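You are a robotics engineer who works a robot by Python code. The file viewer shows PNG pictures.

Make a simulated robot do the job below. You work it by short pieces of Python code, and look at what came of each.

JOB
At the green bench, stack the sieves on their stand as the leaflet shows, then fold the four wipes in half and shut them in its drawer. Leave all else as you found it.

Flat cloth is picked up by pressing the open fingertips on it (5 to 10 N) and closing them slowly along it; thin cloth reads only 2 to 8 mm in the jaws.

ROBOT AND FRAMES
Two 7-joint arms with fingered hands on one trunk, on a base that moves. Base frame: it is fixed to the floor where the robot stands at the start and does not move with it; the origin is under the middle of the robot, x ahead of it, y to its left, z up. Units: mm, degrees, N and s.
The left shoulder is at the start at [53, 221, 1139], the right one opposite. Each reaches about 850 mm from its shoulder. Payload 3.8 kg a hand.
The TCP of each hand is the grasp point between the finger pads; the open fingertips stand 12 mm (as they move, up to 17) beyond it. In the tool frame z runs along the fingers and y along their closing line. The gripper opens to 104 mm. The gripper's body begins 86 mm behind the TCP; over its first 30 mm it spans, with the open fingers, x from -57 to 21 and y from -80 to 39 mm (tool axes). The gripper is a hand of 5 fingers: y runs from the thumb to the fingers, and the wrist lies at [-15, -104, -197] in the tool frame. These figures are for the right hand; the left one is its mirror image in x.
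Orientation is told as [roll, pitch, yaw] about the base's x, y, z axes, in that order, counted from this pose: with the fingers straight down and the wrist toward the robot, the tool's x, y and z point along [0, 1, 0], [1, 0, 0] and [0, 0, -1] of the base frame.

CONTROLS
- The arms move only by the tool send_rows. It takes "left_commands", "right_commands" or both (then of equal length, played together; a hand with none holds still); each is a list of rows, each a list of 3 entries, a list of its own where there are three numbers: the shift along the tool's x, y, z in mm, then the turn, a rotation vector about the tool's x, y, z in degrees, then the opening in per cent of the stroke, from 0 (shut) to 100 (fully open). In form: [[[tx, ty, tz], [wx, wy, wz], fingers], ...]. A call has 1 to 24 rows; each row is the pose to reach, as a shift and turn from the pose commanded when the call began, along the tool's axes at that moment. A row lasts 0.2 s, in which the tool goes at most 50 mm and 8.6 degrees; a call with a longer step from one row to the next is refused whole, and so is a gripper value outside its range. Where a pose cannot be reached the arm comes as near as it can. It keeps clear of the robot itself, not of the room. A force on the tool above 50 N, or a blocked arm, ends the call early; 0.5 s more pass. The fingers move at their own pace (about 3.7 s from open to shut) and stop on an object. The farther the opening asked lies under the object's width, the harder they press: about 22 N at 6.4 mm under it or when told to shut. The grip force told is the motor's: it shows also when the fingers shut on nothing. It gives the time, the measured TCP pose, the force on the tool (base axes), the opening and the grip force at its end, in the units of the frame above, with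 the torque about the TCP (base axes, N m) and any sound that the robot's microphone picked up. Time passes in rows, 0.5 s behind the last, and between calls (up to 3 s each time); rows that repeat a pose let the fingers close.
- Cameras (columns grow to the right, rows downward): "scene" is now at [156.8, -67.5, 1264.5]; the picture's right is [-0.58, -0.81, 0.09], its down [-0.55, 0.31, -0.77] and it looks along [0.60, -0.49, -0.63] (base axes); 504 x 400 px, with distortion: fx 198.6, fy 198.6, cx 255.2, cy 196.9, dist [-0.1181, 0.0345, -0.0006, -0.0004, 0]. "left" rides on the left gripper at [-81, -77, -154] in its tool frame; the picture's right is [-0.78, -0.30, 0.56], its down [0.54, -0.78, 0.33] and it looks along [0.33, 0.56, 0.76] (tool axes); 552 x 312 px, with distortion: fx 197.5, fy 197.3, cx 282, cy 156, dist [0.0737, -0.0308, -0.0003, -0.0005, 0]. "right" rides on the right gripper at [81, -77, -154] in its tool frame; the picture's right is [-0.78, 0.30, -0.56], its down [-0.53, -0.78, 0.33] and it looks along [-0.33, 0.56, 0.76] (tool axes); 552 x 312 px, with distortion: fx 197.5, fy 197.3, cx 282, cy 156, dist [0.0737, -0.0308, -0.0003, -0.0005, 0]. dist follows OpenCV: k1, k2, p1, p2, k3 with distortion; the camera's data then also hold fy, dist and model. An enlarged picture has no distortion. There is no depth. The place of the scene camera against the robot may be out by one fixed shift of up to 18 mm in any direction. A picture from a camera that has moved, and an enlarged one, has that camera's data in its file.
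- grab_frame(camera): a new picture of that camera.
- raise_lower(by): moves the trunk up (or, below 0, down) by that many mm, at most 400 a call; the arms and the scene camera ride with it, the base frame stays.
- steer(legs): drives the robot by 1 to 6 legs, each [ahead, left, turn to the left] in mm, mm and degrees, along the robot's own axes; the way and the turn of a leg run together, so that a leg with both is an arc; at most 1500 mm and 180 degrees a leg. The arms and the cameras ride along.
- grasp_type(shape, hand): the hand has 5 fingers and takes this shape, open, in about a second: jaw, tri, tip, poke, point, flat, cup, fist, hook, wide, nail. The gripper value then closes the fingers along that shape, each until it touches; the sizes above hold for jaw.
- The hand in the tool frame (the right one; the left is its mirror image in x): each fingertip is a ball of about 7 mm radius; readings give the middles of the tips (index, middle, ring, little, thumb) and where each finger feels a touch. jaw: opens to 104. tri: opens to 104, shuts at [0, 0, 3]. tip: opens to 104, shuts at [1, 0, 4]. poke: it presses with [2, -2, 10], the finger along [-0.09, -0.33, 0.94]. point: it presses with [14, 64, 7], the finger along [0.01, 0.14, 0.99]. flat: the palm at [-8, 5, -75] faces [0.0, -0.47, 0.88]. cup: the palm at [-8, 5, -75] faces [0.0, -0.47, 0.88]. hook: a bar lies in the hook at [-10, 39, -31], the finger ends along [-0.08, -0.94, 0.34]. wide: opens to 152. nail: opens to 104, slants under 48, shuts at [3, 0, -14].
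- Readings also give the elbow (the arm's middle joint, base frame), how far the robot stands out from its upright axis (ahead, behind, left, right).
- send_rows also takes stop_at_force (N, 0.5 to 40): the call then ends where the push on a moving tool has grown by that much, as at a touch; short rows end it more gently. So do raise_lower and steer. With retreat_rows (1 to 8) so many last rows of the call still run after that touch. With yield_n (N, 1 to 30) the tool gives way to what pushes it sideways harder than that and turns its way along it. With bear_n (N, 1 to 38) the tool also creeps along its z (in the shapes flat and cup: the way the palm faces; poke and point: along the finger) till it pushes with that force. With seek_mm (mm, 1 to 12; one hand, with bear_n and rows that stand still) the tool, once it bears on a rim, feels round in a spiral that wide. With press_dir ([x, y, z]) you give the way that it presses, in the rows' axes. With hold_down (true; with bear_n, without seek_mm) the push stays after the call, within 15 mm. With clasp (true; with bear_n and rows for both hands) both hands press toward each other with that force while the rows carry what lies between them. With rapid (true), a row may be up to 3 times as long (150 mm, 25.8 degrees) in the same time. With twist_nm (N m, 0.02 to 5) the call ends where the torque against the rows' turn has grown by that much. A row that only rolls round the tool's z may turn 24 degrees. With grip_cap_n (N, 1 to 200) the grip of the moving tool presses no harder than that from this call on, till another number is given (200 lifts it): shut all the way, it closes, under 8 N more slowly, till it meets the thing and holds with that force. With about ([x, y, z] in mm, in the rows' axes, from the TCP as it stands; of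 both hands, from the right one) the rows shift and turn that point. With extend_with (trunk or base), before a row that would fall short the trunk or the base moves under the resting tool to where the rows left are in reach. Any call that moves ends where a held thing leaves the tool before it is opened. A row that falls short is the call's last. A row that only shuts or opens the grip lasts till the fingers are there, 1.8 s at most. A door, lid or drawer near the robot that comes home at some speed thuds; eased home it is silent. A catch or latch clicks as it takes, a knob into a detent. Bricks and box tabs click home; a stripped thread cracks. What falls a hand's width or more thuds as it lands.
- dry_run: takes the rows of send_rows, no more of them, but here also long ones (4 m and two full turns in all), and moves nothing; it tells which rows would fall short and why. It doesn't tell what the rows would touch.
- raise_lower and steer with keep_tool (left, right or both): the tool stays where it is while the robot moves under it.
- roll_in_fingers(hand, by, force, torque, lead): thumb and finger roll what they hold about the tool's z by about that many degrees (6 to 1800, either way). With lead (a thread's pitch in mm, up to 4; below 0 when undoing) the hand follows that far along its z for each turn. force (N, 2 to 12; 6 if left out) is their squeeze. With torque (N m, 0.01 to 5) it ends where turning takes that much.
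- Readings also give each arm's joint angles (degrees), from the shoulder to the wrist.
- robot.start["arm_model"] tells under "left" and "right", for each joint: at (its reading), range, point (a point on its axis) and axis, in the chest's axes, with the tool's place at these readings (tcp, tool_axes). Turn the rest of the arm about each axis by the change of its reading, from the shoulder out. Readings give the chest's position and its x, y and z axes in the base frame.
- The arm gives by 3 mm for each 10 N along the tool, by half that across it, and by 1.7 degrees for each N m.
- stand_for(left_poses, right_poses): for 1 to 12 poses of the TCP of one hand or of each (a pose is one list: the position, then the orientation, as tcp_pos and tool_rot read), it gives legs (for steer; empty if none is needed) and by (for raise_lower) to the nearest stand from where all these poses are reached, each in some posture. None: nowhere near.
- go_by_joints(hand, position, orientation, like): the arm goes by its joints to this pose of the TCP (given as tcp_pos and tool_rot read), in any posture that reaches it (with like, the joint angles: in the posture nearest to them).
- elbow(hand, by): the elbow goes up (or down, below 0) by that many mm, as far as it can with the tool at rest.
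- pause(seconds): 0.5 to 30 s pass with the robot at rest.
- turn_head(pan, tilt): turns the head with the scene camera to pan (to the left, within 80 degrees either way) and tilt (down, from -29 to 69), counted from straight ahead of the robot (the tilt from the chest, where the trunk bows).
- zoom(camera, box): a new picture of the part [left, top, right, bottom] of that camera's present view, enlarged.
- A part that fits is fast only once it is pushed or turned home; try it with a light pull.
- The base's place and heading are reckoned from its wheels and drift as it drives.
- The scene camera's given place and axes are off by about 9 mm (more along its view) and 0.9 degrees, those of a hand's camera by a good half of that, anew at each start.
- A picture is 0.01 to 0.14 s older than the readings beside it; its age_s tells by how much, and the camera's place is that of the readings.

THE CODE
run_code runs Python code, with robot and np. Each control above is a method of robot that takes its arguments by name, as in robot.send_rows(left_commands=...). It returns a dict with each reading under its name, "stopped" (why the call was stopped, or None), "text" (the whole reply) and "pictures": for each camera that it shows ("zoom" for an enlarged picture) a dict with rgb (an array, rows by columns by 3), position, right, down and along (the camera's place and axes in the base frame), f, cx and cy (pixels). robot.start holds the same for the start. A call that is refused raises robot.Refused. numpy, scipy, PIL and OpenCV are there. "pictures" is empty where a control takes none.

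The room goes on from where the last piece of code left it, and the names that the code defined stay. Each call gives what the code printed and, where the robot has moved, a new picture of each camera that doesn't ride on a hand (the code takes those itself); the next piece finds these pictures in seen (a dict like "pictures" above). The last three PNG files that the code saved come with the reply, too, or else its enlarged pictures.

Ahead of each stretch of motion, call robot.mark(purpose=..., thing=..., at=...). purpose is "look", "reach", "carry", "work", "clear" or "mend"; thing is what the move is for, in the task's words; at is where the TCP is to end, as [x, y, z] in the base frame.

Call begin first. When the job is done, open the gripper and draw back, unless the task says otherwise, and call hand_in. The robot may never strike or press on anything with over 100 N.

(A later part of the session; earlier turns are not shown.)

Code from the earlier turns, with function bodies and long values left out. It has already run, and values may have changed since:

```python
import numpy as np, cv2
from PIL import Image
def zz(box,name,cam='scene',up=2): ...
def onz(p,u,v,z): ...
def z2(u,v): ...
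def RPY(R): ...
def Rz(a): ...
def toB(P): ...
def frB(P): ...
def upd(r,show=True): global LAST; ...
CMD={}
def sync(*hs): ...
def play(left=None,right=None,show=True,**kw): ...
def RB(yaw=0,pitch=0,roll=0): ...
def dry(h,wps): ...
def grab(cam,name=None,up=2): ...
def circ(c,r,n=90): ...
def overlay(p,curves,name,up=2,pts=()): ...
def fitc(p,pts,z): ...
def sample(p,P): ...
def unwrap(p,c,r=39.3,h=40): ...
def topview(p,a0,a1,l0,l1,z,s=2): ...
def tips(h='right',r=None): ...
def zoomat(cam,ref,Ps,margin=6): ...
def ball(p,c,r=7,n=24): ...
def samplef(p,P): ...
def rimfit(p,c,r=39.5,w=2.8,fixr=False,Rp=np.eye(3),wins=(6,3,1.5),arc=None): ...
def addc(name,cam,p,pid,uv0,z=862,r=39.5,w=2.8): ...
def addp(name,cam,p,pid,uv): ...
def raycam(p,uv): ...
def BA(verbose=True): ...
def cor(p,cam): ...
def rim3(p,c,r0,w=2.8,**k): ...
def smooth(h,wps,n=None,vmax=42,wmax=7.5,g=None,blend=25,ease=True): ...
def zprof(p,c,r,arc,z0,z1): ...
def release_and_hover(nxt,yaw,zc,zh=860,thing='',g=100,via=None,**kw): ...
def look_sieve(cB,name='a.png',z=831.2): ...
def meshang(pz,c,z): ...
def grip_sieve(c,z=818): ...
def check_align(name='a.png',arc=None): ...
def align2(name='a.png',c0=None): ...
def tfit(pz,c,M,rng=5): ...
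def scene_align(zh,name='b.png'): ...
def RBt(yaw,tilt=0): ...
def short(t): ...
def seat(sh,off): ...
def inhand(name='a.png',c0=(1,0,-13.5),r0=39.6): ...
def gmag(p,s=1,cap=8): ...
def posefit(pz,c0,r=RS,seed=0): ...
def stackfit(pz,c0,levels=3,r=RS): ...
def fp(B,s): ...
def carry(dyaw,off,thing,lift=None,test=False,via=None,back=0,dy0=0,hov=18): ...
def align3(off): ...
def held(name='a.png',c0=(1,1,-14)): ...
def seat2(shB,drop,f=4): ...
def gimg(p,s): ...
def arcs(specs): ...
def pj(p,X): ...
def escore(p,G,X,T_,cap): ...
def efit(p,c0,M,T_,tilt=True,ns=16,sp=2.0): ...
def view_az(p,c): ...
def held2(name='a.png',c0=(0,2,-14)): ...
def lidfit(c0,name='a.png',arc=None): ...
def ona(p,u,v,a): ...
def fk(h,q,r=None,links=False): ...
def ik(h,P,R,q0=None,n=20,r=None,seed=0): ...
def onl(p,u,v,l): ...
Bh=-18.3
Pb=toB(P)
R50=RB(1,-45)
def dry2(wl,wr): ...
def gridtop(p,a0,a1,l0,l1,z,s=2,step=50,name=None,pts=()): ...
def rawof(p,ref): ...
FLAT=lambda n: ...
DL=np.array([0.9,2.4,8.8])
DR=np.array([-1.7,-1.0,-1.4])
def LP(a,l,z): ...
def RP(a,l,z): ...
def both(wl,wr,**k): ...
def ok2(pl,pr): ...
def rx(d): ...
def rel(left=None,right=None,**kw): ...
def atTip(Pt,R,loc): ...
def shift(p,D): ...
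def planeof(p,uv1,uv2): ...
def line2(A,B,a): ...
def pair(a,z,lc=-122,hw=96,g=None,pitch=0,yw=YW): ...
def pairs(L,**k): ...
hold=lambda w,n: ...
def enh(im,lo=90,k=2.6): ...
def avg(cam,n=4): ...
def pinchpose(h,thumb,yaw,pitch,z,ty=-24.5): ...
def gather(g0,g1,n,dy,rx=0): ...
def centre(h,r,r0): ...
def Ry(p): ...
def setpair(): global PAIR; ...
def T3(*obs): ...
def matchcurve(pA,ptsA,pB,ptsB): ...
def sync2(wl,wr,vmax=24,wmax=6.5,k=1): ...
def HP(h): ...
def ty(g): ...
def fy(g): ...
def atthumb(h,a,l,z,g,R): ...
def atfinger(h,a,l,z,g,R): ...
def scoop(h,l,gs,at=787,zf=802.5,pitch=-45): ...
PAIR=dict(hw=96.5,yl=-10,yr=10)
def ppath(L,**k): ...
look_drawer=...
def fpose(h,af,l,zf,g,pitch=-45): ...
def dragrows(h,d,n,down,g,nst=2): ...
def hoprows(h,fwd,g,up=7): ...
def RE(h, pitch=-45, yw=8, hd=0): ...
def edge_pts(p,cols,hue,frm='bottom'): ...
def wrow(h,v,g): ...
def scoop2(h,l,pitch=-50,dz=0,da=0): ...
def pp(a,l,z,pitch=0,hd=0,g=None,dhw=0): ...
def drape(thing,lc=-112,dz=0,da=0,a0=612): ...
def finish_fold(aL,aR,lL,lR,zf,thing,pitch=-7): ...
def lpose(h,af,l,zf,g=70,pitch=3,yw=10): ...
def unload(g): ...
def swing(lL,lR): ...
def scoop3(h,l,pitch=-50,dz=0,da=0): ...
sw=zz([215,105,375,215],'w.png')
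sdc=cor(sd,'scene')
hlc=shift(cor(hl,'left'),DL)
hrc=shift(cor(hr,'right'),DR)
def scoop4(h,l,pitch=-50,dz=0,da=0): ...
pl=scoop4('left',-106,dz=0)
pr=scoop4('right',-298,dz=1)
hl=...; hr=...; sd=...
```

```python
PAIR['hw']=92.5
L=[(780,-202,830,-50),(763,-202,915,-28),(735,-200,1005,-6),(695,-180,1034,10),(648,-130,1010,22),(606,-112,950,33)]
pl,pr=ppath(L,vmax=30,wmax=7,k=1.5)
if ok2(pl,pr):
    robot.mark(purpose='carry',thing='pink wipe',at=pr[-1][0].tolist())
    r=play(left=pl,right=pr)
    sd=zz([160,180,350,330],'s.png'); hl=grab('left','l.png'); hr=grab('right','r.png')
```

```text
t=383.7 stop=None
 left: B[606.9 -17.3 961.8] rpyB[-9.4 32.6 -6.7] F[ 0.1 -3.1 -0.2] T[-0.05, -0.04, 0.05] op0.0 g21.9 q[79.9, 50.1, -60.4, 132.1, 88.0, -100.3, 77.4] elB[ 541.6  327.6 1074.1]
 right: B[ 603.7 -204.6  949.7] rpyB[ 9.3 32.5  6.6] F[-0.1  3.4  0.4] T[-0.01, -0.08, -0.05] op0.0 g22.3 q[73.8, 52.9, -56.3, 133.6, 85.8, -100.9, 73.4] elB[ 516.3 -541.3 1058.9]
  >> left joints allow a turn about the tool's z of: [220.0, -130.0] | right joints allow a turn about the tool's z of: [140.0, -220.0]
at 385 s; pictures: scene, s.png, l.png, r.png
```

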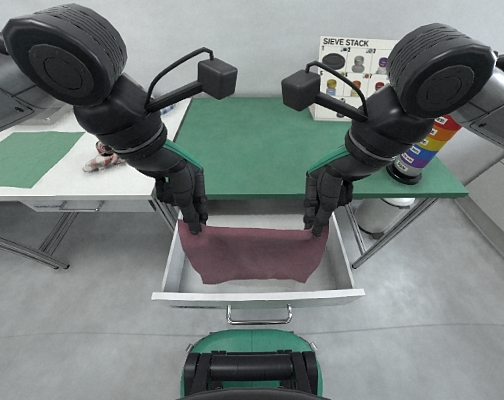

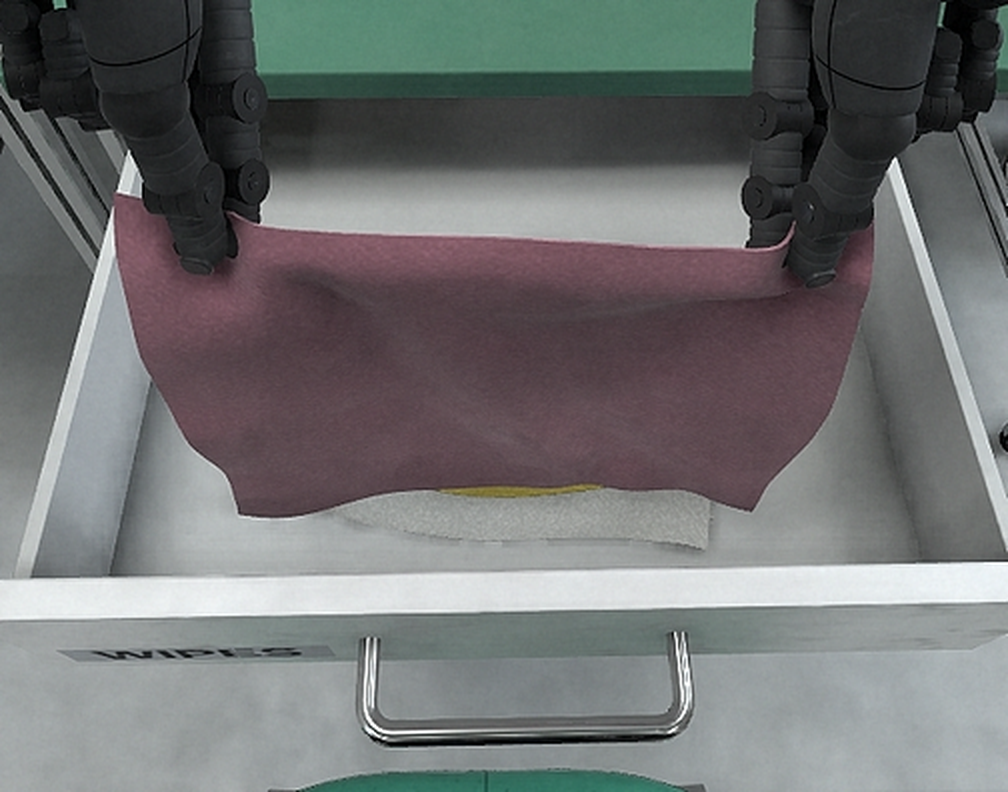

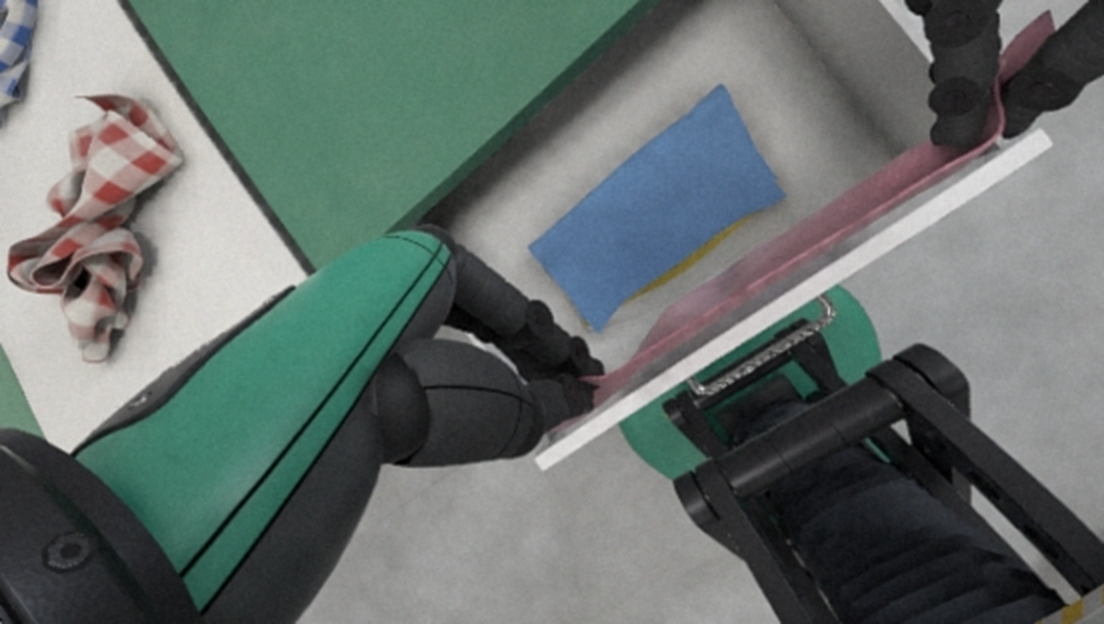

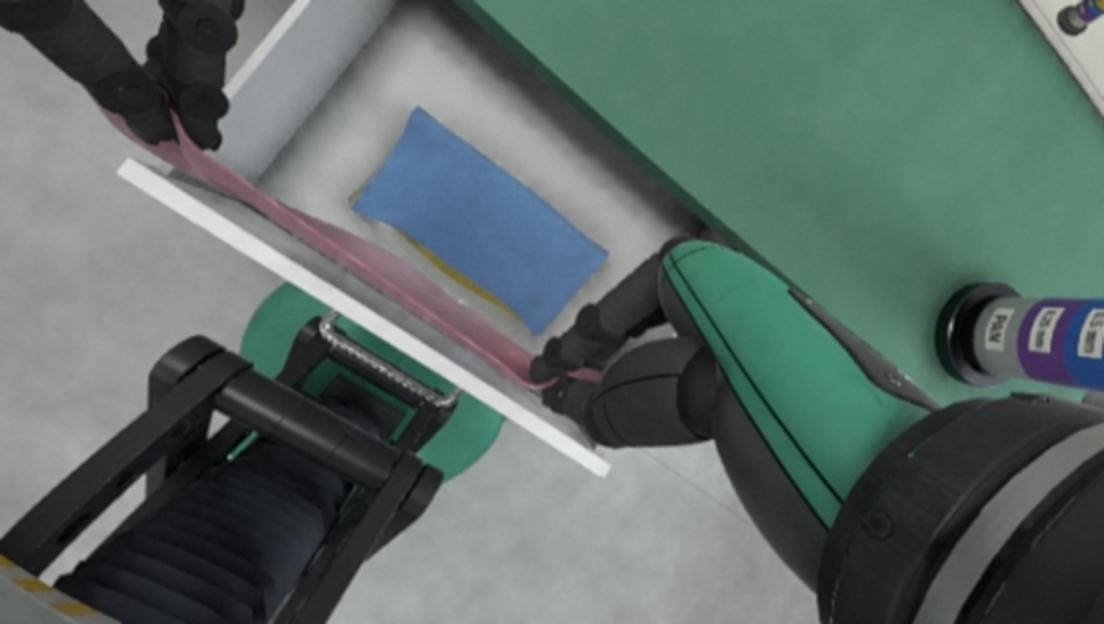

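```python
sync(); PAIR['hw']=89.5
r=drape('pink wipe',lc=-115,dz=21,da=2)
look_drawer(682,10,1.3)
```

```text
t=390.7 stop=None
 left: B[694.9 -22.3 763.1] rpyB[-5.7 -0.2 -5.7] F[ 0.  -0.1 -0.6] T[-0.11, -0.05, -0.06] op0.0 g21.6 q[58.2, 52.5, -82.9, 128.8, 19.3, -70.5, 80.6] elB[ 495.3  333.3 1001. ]
 right: B[ 692.8 -205.8  753.9] rpyB[ 5.6 -0.3  5.7] F[0.4 0.7 0.1] T[0.03, 0.06, 0.03] op0.0 g21.7 q[49.7, 56.2, -75.3, 129.0, 18.4, -66.8, 74.8] elB[ 458.4 -548.9  993. ]
  >> left joints allow a turn about the tool's z of: [240.0, -100.0] | right joints allow a turn about the tool's z of: [100.0, -230.0]
at 391 s; pictures: scene, s.png, l.png, r.png
```

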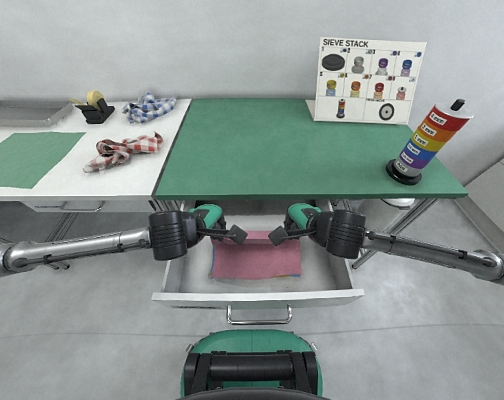

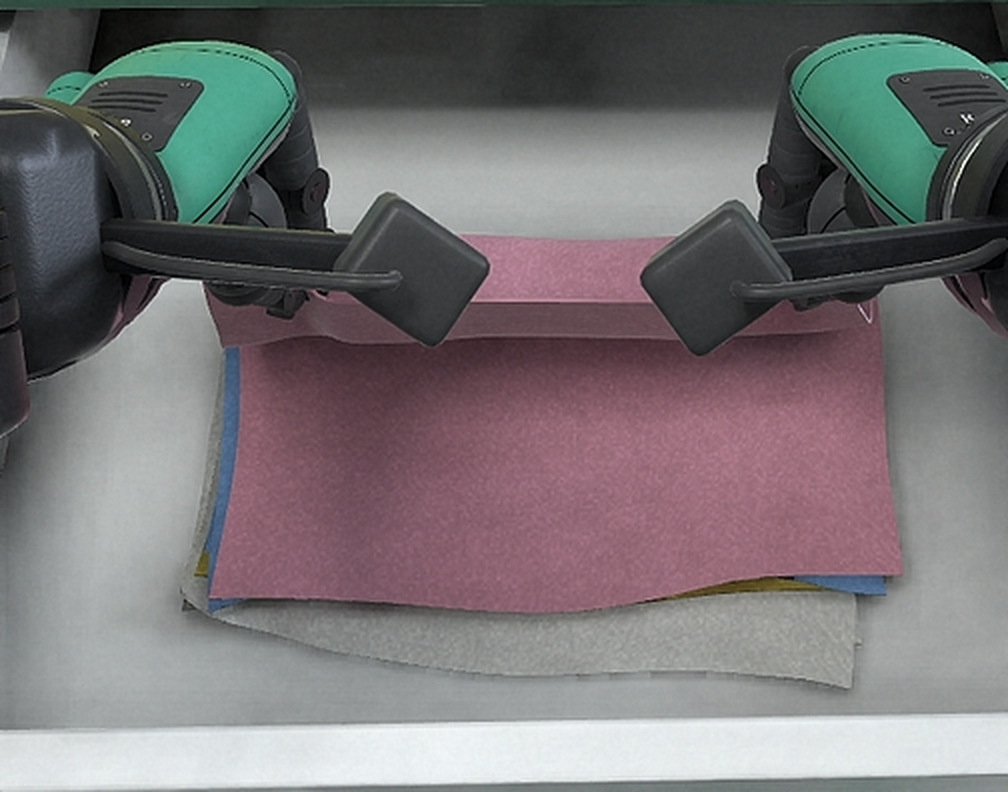

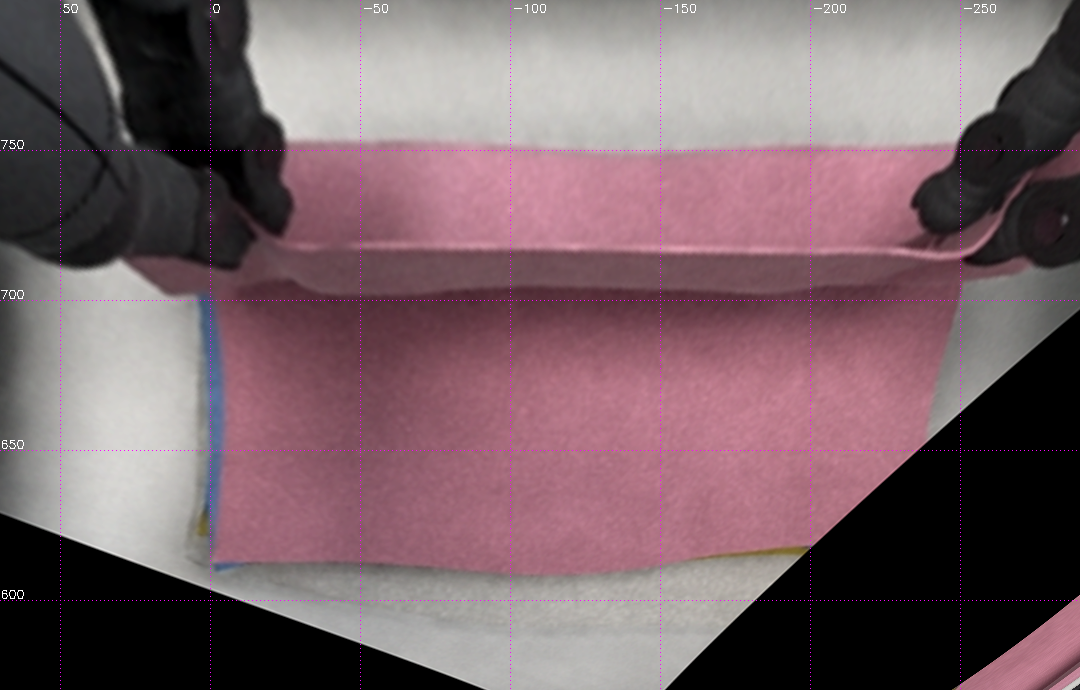

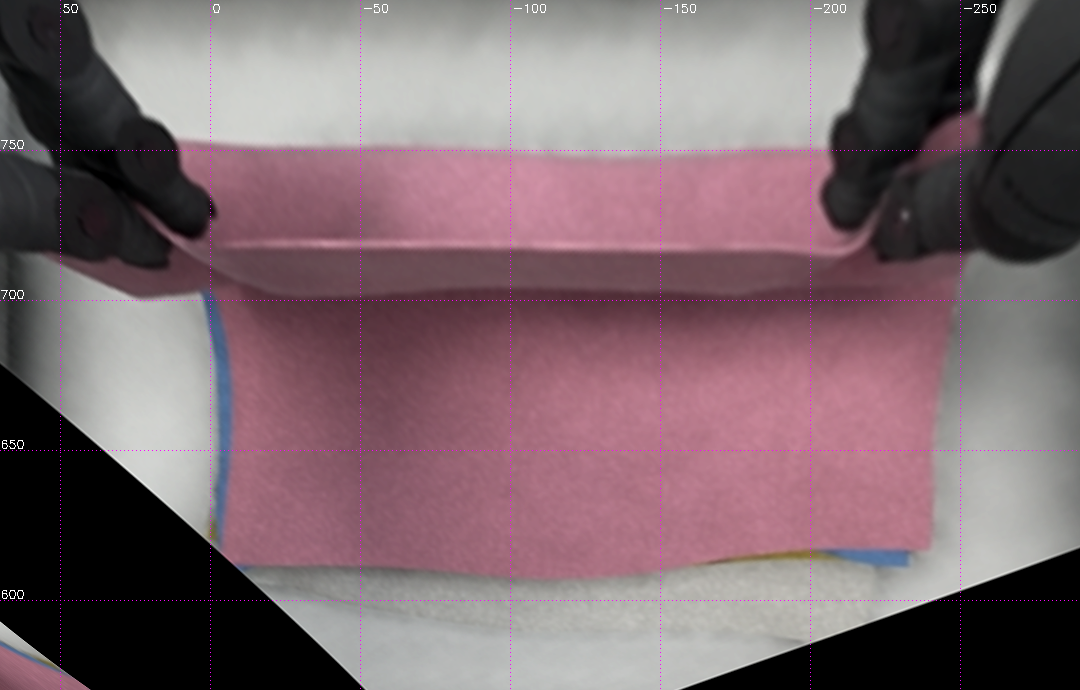

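```python
r=finish_fold(647,651,-29,-209,682,'pink wipe',pitch=-4)
look_drawer(685,10,1.3)
```

```text
t=392.7 stop=None
 left: B[648.2 -26.  705.7] rpyB[-5.3 -4.1 -5.7] F[ 0.1 -0.2 -0.6] T[-0.12, -0.04, -0.08] op0.0 g22.1 q[49.5, 52.0, -90.6, 128.7, -1.1, -69.1, 89.9] elB[471.6 331.8 974.1]
 right: B[ 650.1 -210.1  697. ] rpyB[ 5.4 -4.2  5.8] F[-0.   1.   0.2] T[0.03, 0.02, 0.0] op0.0 g22.3 q[40.7, 57.7, -82.0, 128.5, -2.0, -61.9, 84.7] elB[ 430.4 -552.8  978. ]
  >> left joints allow a turn about the tool's z of: [70.0, -60.0] | right joints allow a turn about the tool's z of: [70.0, -60.0]
t=394.9 stop=None
 left: B[664.3 -25.5 772.2] rpyB[-5.3 -4.1 -5.7] F[-0.2  0.5 -0.5] T[-0.07, -0.07, -0.05] op40.6 g0.1 q[54.6, 54.2, -84.3, 135.9, 10.0, -74.6, 84.5] elB[481.8 339.4 995. ]
 right: B[ 666.2 -210.2  763.1] rpyB[ 5.5 -4.1  5.8] F[-0.1 -0.1 -0.1] T[0.03, -0.01, 0.01] op41.6 g0.0 q[46.1, 60.3, -76.4, 136.0, 9.6, -67.6, 79.3] elB[ 439.6 -561.4  998.2]
  >> left joints allow a turn about the tool's z of: [60.0, -50.0] | right joints allow a turn about the tool's z of: [90.0, -50.0]
at 395 s; pictures: scene, s.png, l.png, r.png
```

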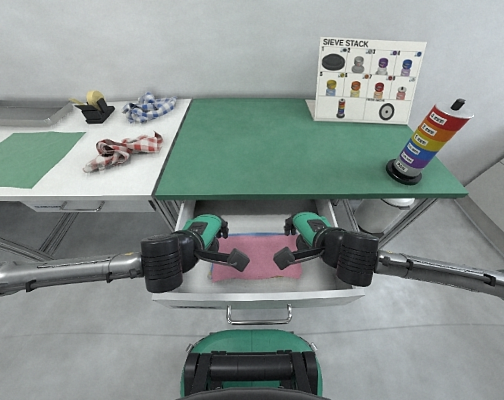

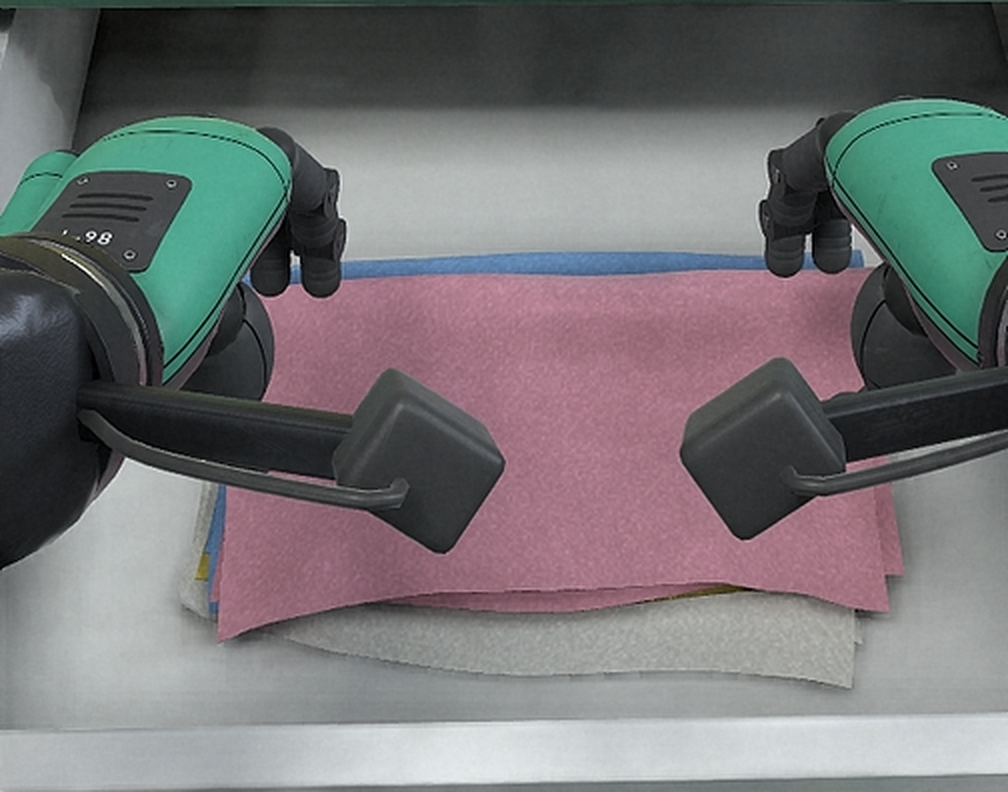

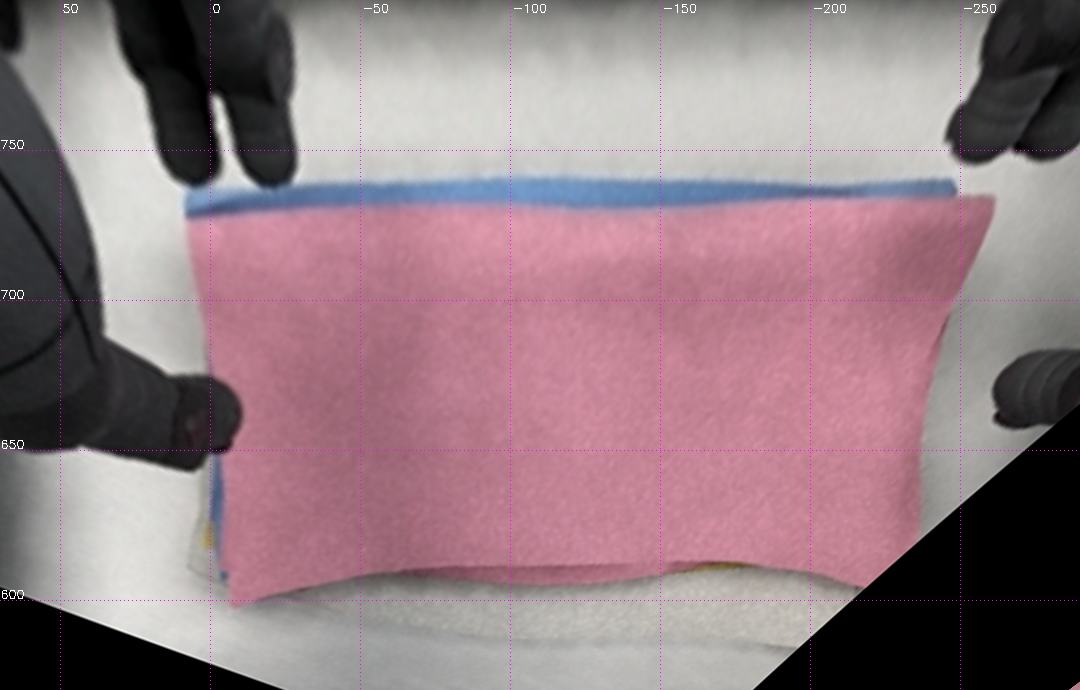

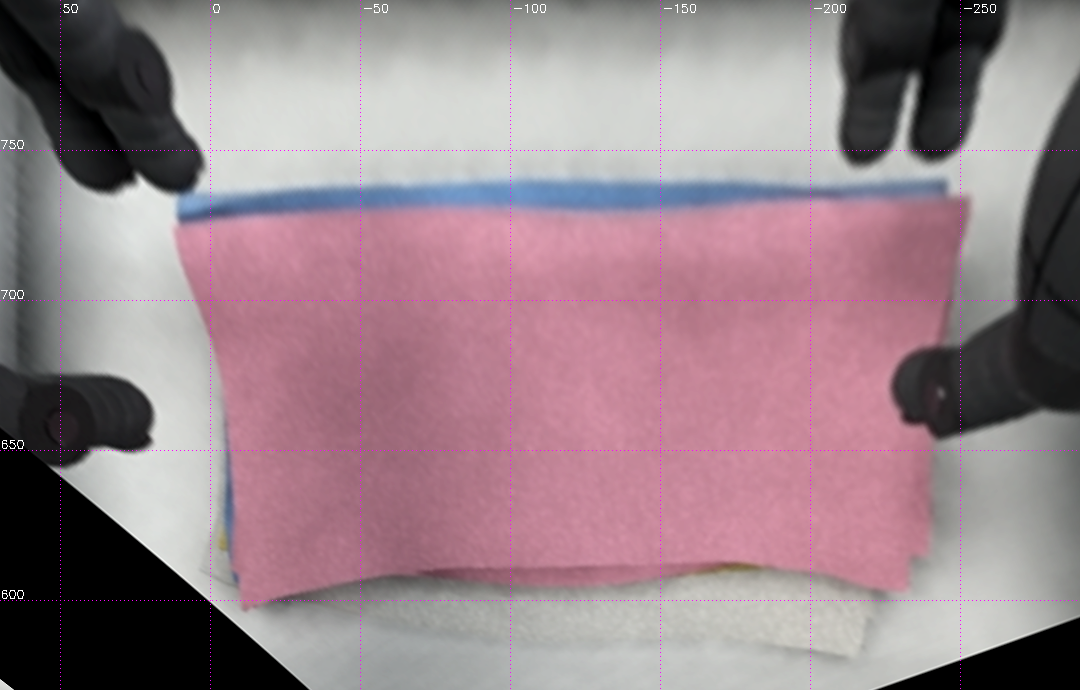

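```python
print(RPY(Rz(Bh).T@R50),toB(Pb))
sync()
sdh=zz([200,280,320,340],'s.png'); sdhc=cor(sdh,'scene')
for z in (700,707,714): print(z,[toB(onz(sdhc,*z2(*uv),z)).round().tolist() for uv in [(300,520),(700,515)]])
for pit in (-20,0,15):
    print(pit,short(dry('right',[(RP(560,-180,840),RB(5,pit),40),(RP(490,-140,790),RB(5,pit),40),(RP(495,-125,712),RB(5,pit),40)])))
print(robot.stand_for(right_poses=[list(RP(a,-125,707))+list(RPY(RB(0,-55))) for a in (455,498,650,810)])['text'][:400])
```

```text
[  0. -45.   1.] [514.8  44.4 699.9]
700 [[491.0, -69.0, 700.0], [490.0, -179.0, 700.0]]
707 [[490.0, -70.0, 707.0], [490.0, -178.0, 707.0]]
714 [[490.0, -70.0, 714.0], [489.0, -177.0, 714.0]]
-20 short: row 1, 2, 3 (row 1: joint 4 at its end (1 is at the shoulder); short by 95.0 mm and 12.0 degrees; no clear post
0 short: row 1, 2, 3 (row 1: joint 4 at its end (1 is at the shoulder); short by 88.0 mm and 4.0 degrees; another postur
15 short: row 1, 2, 3 (row 1: joint 4 at its end (1 is at the shoulder); short by 70.0 mm and 10.0 degrees; another postu
legs: [[-150.0, 0.0, 0.0]]
by: -100.0
at 395 s; pictures: scene, s.png
```

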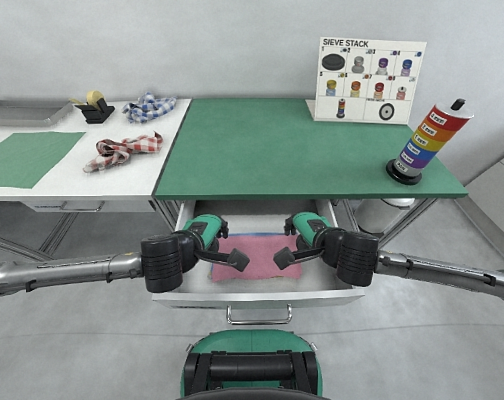

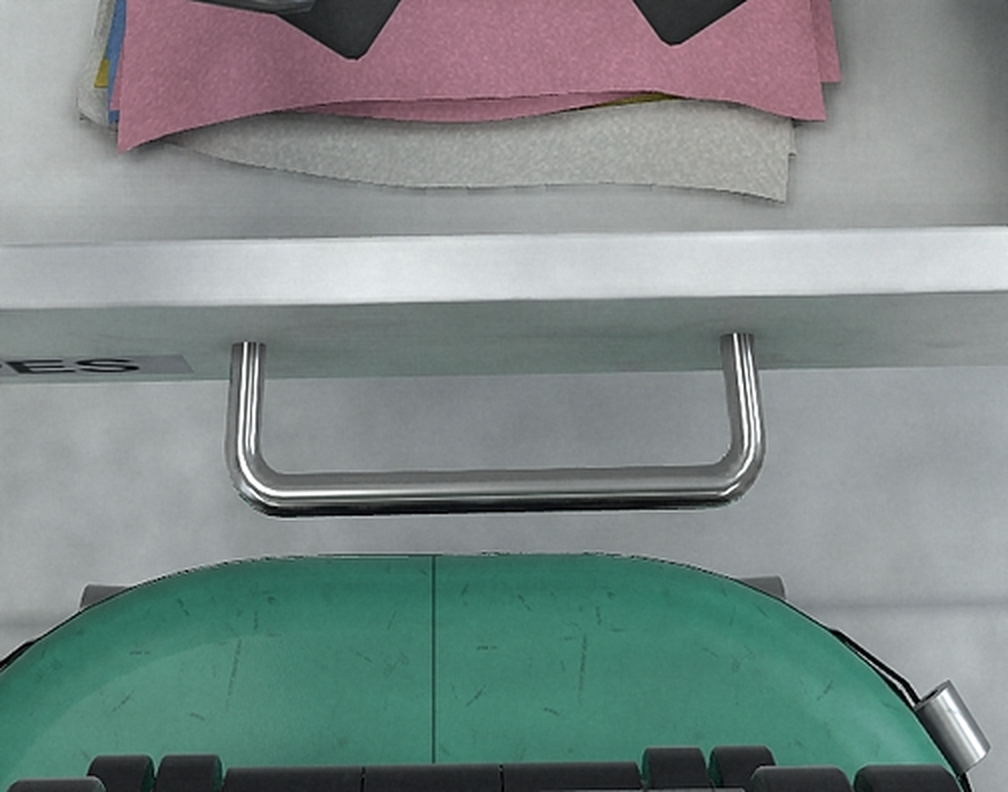

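```python
for yw in (0,10):
  for p0,p1 in ((-40,-60),(-30,-60),(-50,-60)):
    ps=[list(RP(a,-150,z))+list(RPY(RB(yw,p))) for a,z,p in ((465,745,p0),(498,705,p0),(650,705,(p0+p1)/2),(812,705,p1))]
    print(yw,p0,p1,robot.stand_for(right_poses=ps)['text'][:80].replace('\n',' '))
print(dry2([(LP(680,60,850),RB(-5,-10),40),(LP(690,170,890),RB(0,-20),40)],[(RP(675,-190,840),RB(3,-15),35),(RP(660,-150,835),RB(0,-40),35)]))
```

```text
0 -40 -60 legs: [[0.0, 150.0, 0.0]] by: 0.0
0 -30 -60 legs: [[0.0, 150.0, 0.0]] by: 0.0
0 -50 -60 legs: [[0.0, 150.0, 0.0]] by: 0.0
10 -40 -60 legs: [[0.0, 150.0, 0.0]] by: 0.0
10 -30 -60 legs: [[0.0, 150.0, 0.0]] by: 0.0
10 -50 -60 legs: [[0.0, 75.0, 0.0]] by: -100.0
left hand would fall short: row 1, 2 (row 1: joint 4 at its end (1 is at the shoulder); short by 51.0 mm and 4.0 degrees; the last pose is in reach with the trunk moved by 50.0 mm; with extend_with the robot looks for a place from which the rows are in reach)
at 395 s; pictures: scene
```

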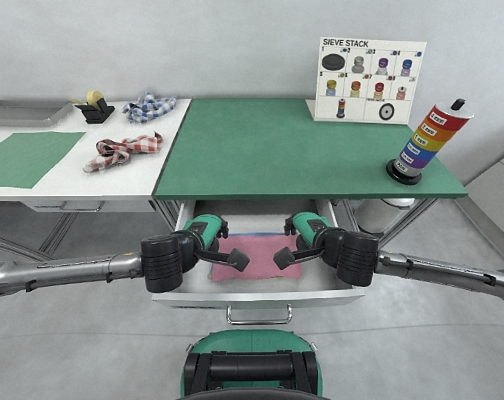

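```python
for D in (150,180,210):
    for p0 in (-35,-45):
        w=[(RP(690,-190,835),RB(3,-15),35),(RP(470+D,-150,830),RB(0,p0),35),(RP(470+D,-150,740),RB(0,p0),35),(RP(498+D,-150,705),RB(0,p0),35),(RP(650+D,-150,705),RB(0,(p0-60)/2),0),(RP(812+D,-150,705),RB(0,-60),0)]
        print(D,p0,short(dry('right',w)))
for w in ([(LP(690,30,845),RB(-5,0),40),(LP(740,150,880),RB(-5,-5),40)],[(LP(690,10,845),RB(-5,0),40)]):
    print(short(dry('left',w)))
```

```text
150 -35 short: row 2 (row 2: the arm would meet the robot's body; short by 8.0 mm and 2.0 degrees; another posture of the arm 
150 -45 short: row 4 (row 4: the arm would meet the robot's body; short by 29.0 mm and 0.0 degrees; another posture of the arm
180 -35 ok
180 -45 ok
210 -35 short: row 6 (row 6: the arm is stretched; short by 21.0 mm and 2.0 degrees; the last pose is in reach with the trunk 
210 -45 short: row 6 (row 6: the arm is stretched; short by 22.0 mm and 1.0 degrees; the last pose is in reach with the trunk 
ok
ok
at 395 s; pictures: scene
```

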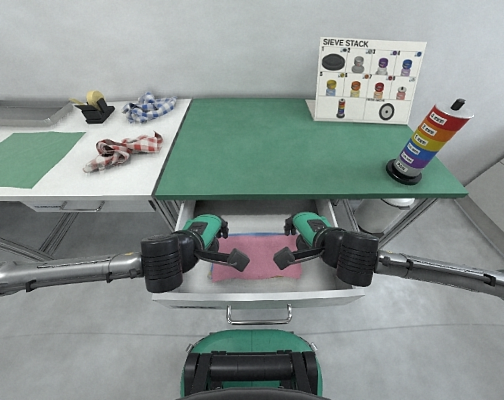

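```python
sync()
wl=[(LP(690,10,845),RB(-5,0),60),(LP(735,130,875),RB(-5,-5),60)]
wr=[(RP(688,-195,835),RB(3,-14),35),(RP(655,-152,832),RB(0,-38),35)]
pl,pr=sync2(wl,wr,vmax=36)
if ok2(pl,pr):
    robot.mark(purpose='clear',thing='wipes',at=pr[-1][0].tolist())
    r=play(left=pl,right=pr)
    pile=zz([195,215,315,300],'p.png')
    robot.mark(purpose='reach',thing='drawer handle',at=RP(498,-150,705).tolist())
    r=upd(robot.steer(legs=[[-175,0,0]]),False); sync()
    print(r['stopped'],r['robot x, y, heading'],toB(r['right_tcp_pos']))
    S=grab('scene'); sd=zoomat('scene',S,[frB([470,-30,700]),frB([560,-230,770]),frB([470,-230,700]),frB([560,-30,770])],12)
    Image.fromarray(cv2.resize(sd['rgb'],None,fx=2,fy=2,interpolation=cv2.INTER_CUBIC)).save('s.png'); hr=grab('right','r.png')
```

```text
t=397.1 stop=None
 left: B[735.8 132.2 885. ] rpyB[ 0.4 -5.  -5.3] F[-0.2  0.8 -0.5] T[-0.1, -0.07, -0.08] op61.9 g0.1 q[66.6, 82.3, -68.3, 136.8, 43.6, -60.9, 60.1] elB[ 403.7  406.4 1103. ]
 right: B[ 652.  -152.6  830.6] rpyB[ -0.1 -38.2  -0.2] F[ 0.1 -0.5 -0.2] T[0.04, 0.01, 0.08] op37.4 g0.1 q[42.2, 42.0, -94.0, 137.4, -45.1, -95.5, 88.2] elB[ 459.8 -495.7  929.9]
  >> left joints allow a turn about the tool's z of: [220.0, -110.0] | right joints allow a turn about the tool's z of: [90.0, -40.0]
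None [71.8, -125.1, -18.8] [ 478.8 -150.9  830.6]
at 399 s; pictures: scene, p.png, s.png, r.png
```

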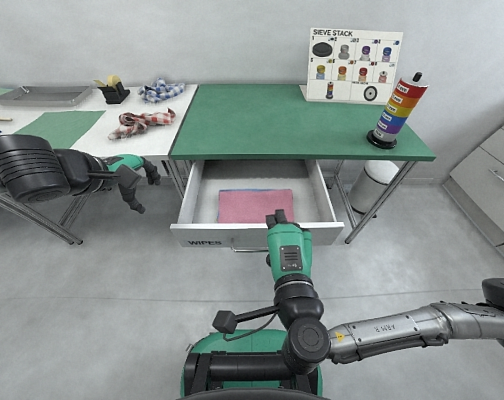

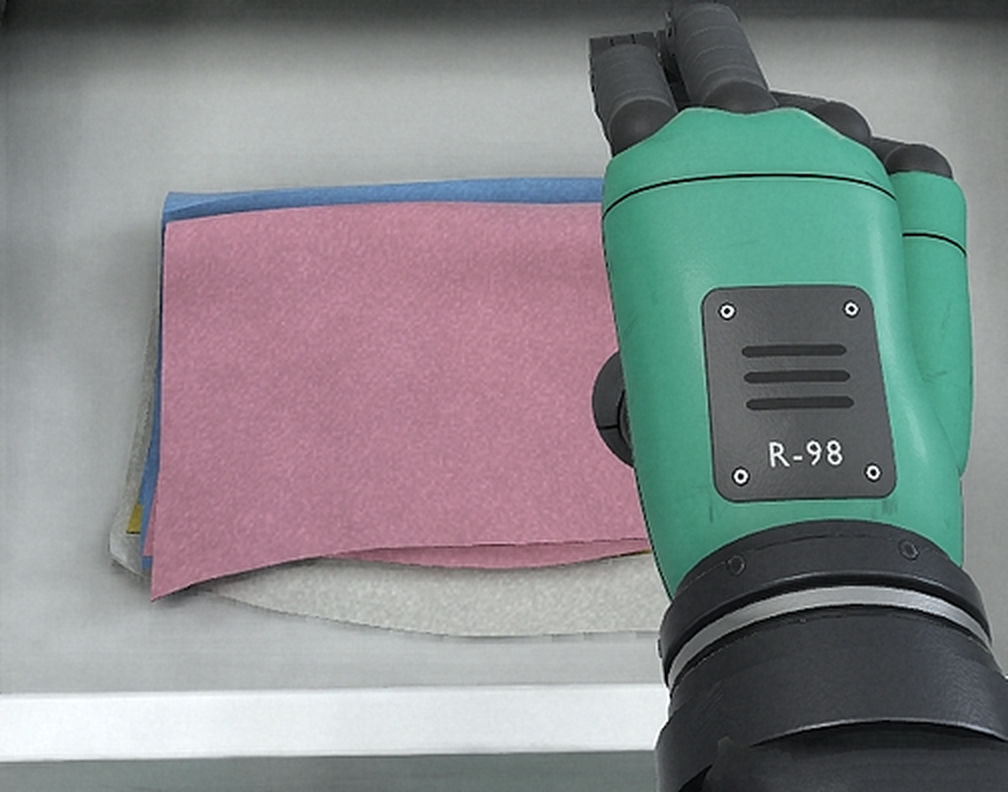

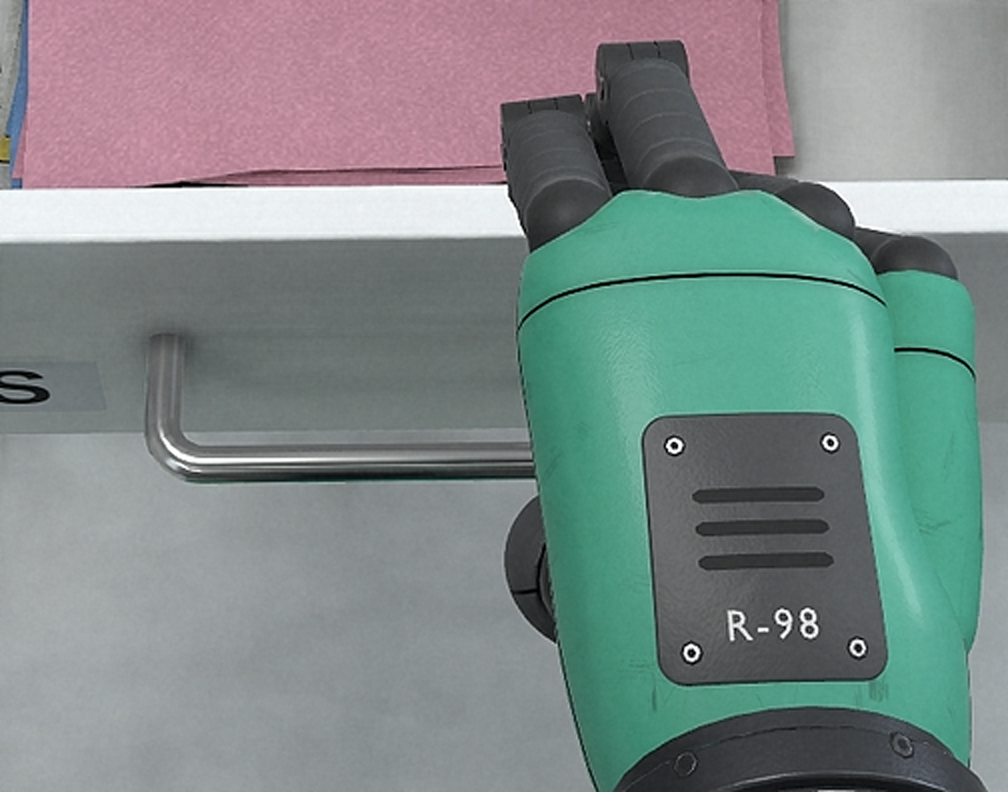

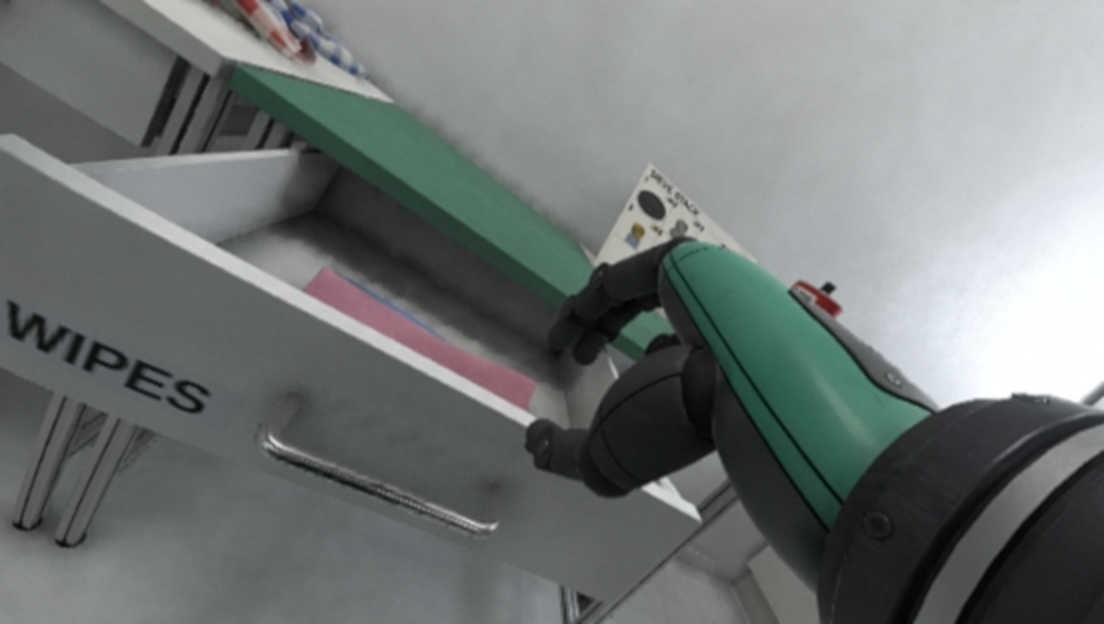

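```python
sdc=cor(sd,'scene'); hrc=shift(cor(hr,'right'),DR)
B_=matchcurve(sdc,[(230,464),(380,462),(520,460)],hrc,[(275,449),(330,472),(390,496),(440,516),(475,529)])
print('post root',T3((sdc,(165,338)),(hrc,(293,399))))
print('panel top',[toB(onz(sdc,*z2(*uv),768)).round() for uv in [(100,240),(450,237)]])
```

```text
(230, 464) [297. 458.] [492. -71. 717.] [0.1, 0.1]
(380, 462) [370. 488.] [ 493. -111.  716.] [0.1, 0.1]
(520, 460) [431. 512.] [ 493. -147.  716.] [0.0, 0.0]
post root (array([530., -52., 714.]), [0.3, 0.3])
panel top [array([530., -40., 768.]), array([ 530., -128.,  768.])]
at 399 s; pictures: none, as the robot has not moved
```

```python
Rb=RB(0,-40); Pb_=RP(494,-145,712)
pr=smooth('right',[(Pb_-Rb[:,2]*45,Rb,28),(Pb_,Rb,28)],vmax=24,blend=14)
t=short(dry('right',pr)); print(t)
if t=='ok':
    r=play(right=pr)
    hr=zz([190,130,350,240],'r.png',cam='right')
```

```text
ok
t=400.9 stop=None
 right: B[ 491.9 -146.1  710.9] rpyB[  0.4 -40.   -0.4] F[-0.3 -0.2 -0.1] T[0.02, -0.02, 0.05] op27.6 g0.1 q[37.2, 36.7, -98.2, 113.5, -53.6, -86.9, 104.8] elB[ 273.7 -471.   905.2]
  >> right joints allow a turn about the tool's z of: [130.0, -320.0]
at 401 s; pictures: scene, r.png
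```

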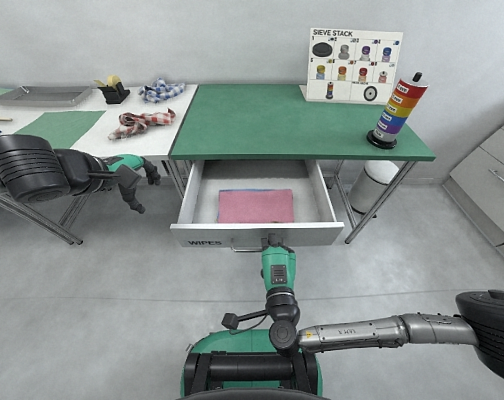

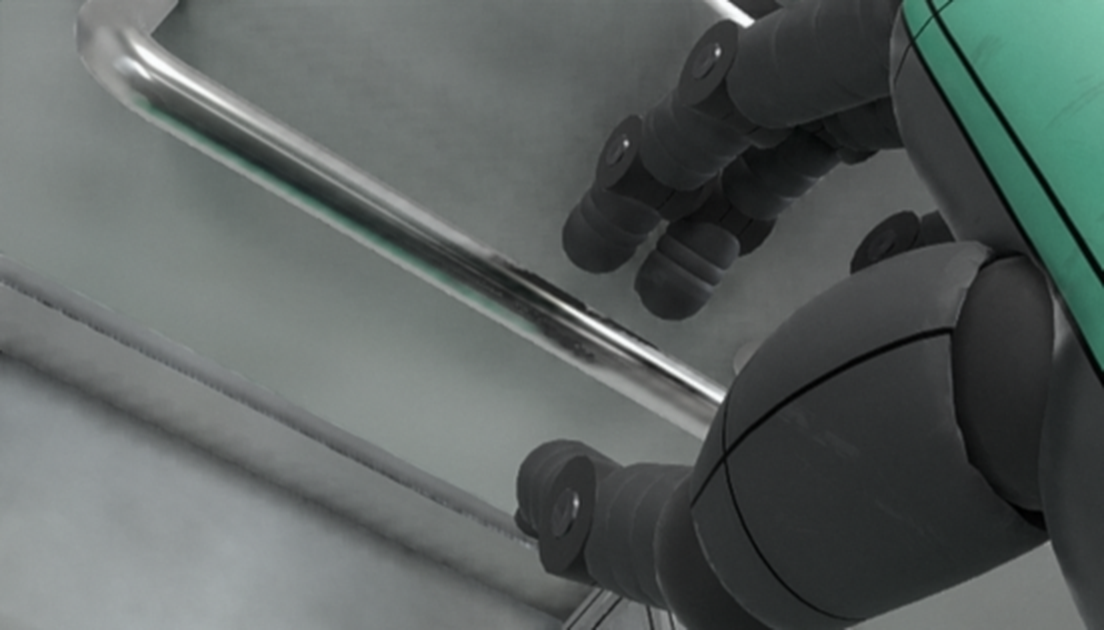

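```python
p=grab('scene','s.png'); p=grab('right','r.png'); 
print(toB(CMD['right'][0]),DR)
wp=[(RP(494+150,-145,712),RB(0,-46),0),(RP(494+280,-145,712),RB(0,-60),0),(RP(494+315,-145,712),RB(0,-60),0)]
print(dry('right',wp))
```

```text
[ 492.3 -146.   710.6] [-1.7 -1.  -1.4]
every row is in reach
right fingertips at the last pose, as now bent (base frame): [[737.0, -388.0, 728.0], [731.0, -405.0, 728.0], [664.0, -400.0, 733.0], [654.0, -409.0, 735.0], [712.0, -389.0, 690.0]]
at 401 s; pictures: scene, s.png, r.png
```

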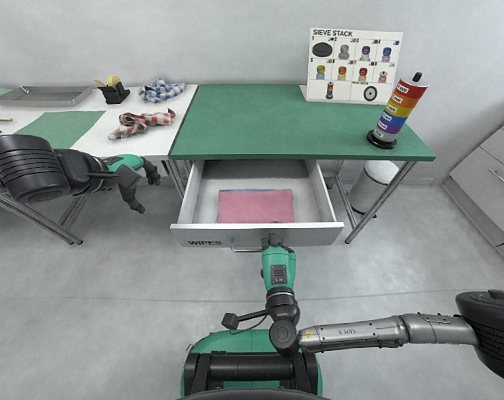

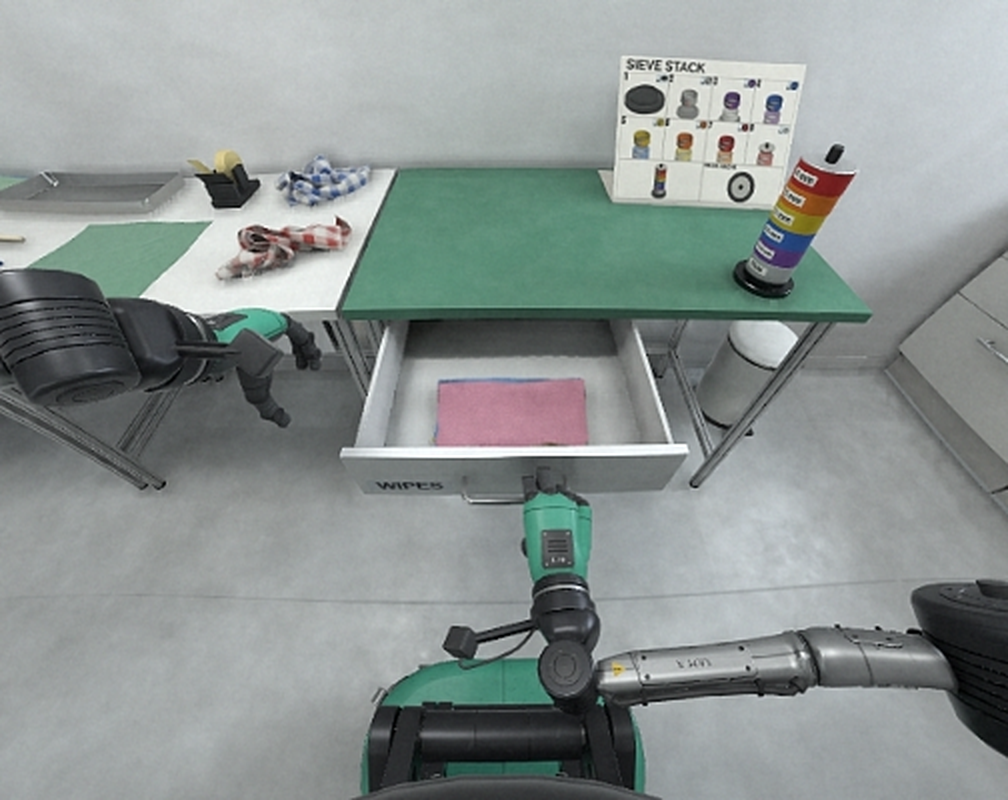

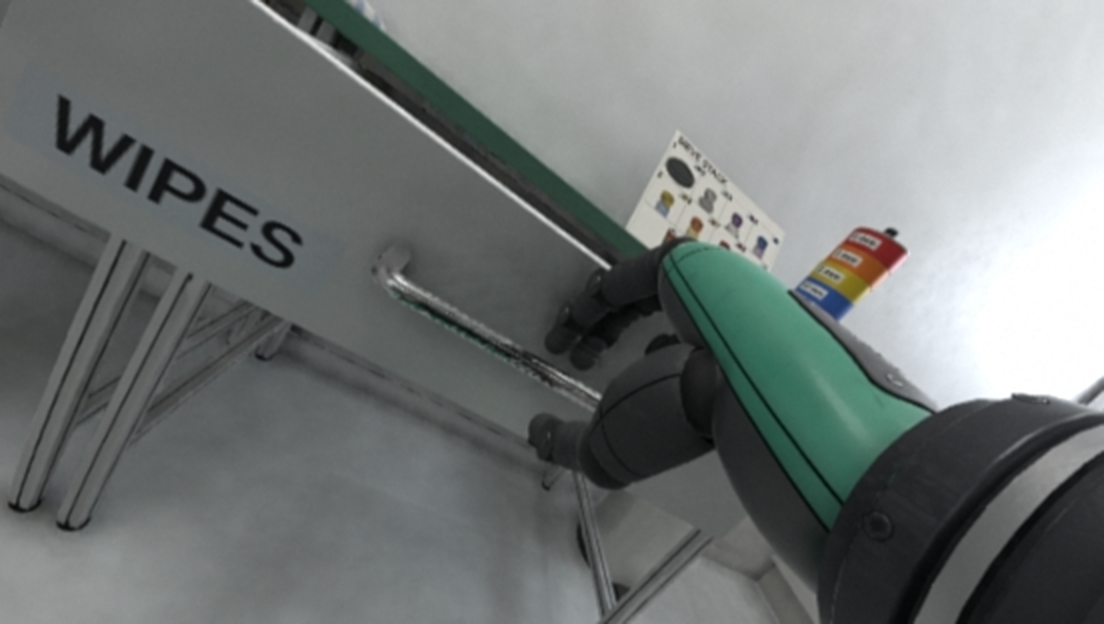

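```python
robot.mark(purpose='work',thing='drawer',at=RP(800,-145,712).tolist())
r=rel(right=[[[0,0,0],[0,0,0],0]])
print(r['text'])
p=grab('right','r.png')
```

```text
t=402.6 stop=None
 right: B[ 493.3 -146.2  710.6] rpyB[  0.3 -40.1  -0.4] F[ 3.  -0.1  0.5] T[0.02, 0.02, 0.08] op2.8 g22.2 touch [[6.8, 5.6, 3.3], [-6.7, 6.8, 2.7], None, None, [-1.3, -2.9, 1.8]]
time_s: 402.6
left_tcp_pos: [575.7, -49.3, 884.4]
left_tool_rot: [0.4, -4.9, -23.6]
left_force: [-0.1, 1.0, -0.6]
left_mean force: [-0.05, 0.94, -0.57]
left_torque: [-0.16, -0.06, -0.08]
left_opening: 61.9
left_gripper_force: 0.0
left_shape: tri
left_fingertips: [[-8.9, 38.5, 3.9], [9.3, 38.1, 4.0], [25.0, -6.9, -55.9], [36.4, -8.4, -61.6], [0.2, -39.4, 3.2]]
left_joint angles: [66.6, 82.3, -68.4, 136.8, 43.5, -60.9, 60.1]
left_elbow: [345.9, 316.1, 1103.0]
right_tcp_pos: [422.4, -293.7, 710.6]
right_tool_rot: [0.3, -40.1, -18.7]
right_force: [2.8, -1.0, 0.5]
right_mean force: [1.0, -0.81, 0.57]
right_torque: [0.02, 0.01, 0.08]
right_opening: 2.8
right_gripper_force: 22.2
right_shape: tri
right_fingertips: [[7.6, 11.2, 4.1], [-7.0, 11.5, 3.9], [-24.8, -7.4, -59.9], [-35.7, -8.5, -66.5], [-0.8, -7.9, 3.2]]
right_touch: [[6.8, 5.6, 3.3], [-6.7, 6.8, 2.7], -, -, [-1.3, -2.9, 1.8]]
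right_joint angles: [37.3, 36.7, -98.1, 113.4, -53.6, -86.8, 104.9]
right_elbow: [112.0, -533.1, 905.2]
right joints allow a turn about the tool's z of: [130.0, -320.0]
trunk travel left (down, up): [-209.0, 247.0]
robot x, y, heading: [71.9, -125.1, -18.8]
stands out: [520.0, 380.0, 580.0, 430.0]
chest position: [86.7, -131.2, 1135.7]
chest axes: [[0.934, -0.3191, -0.1608], [0.3233, 0.9463, -0.0001], [0.1522, -0.0518, 0.987]]
head pan, tilt: [0.1, 42.0]
at 403 s; pictures: scene, r.png
```

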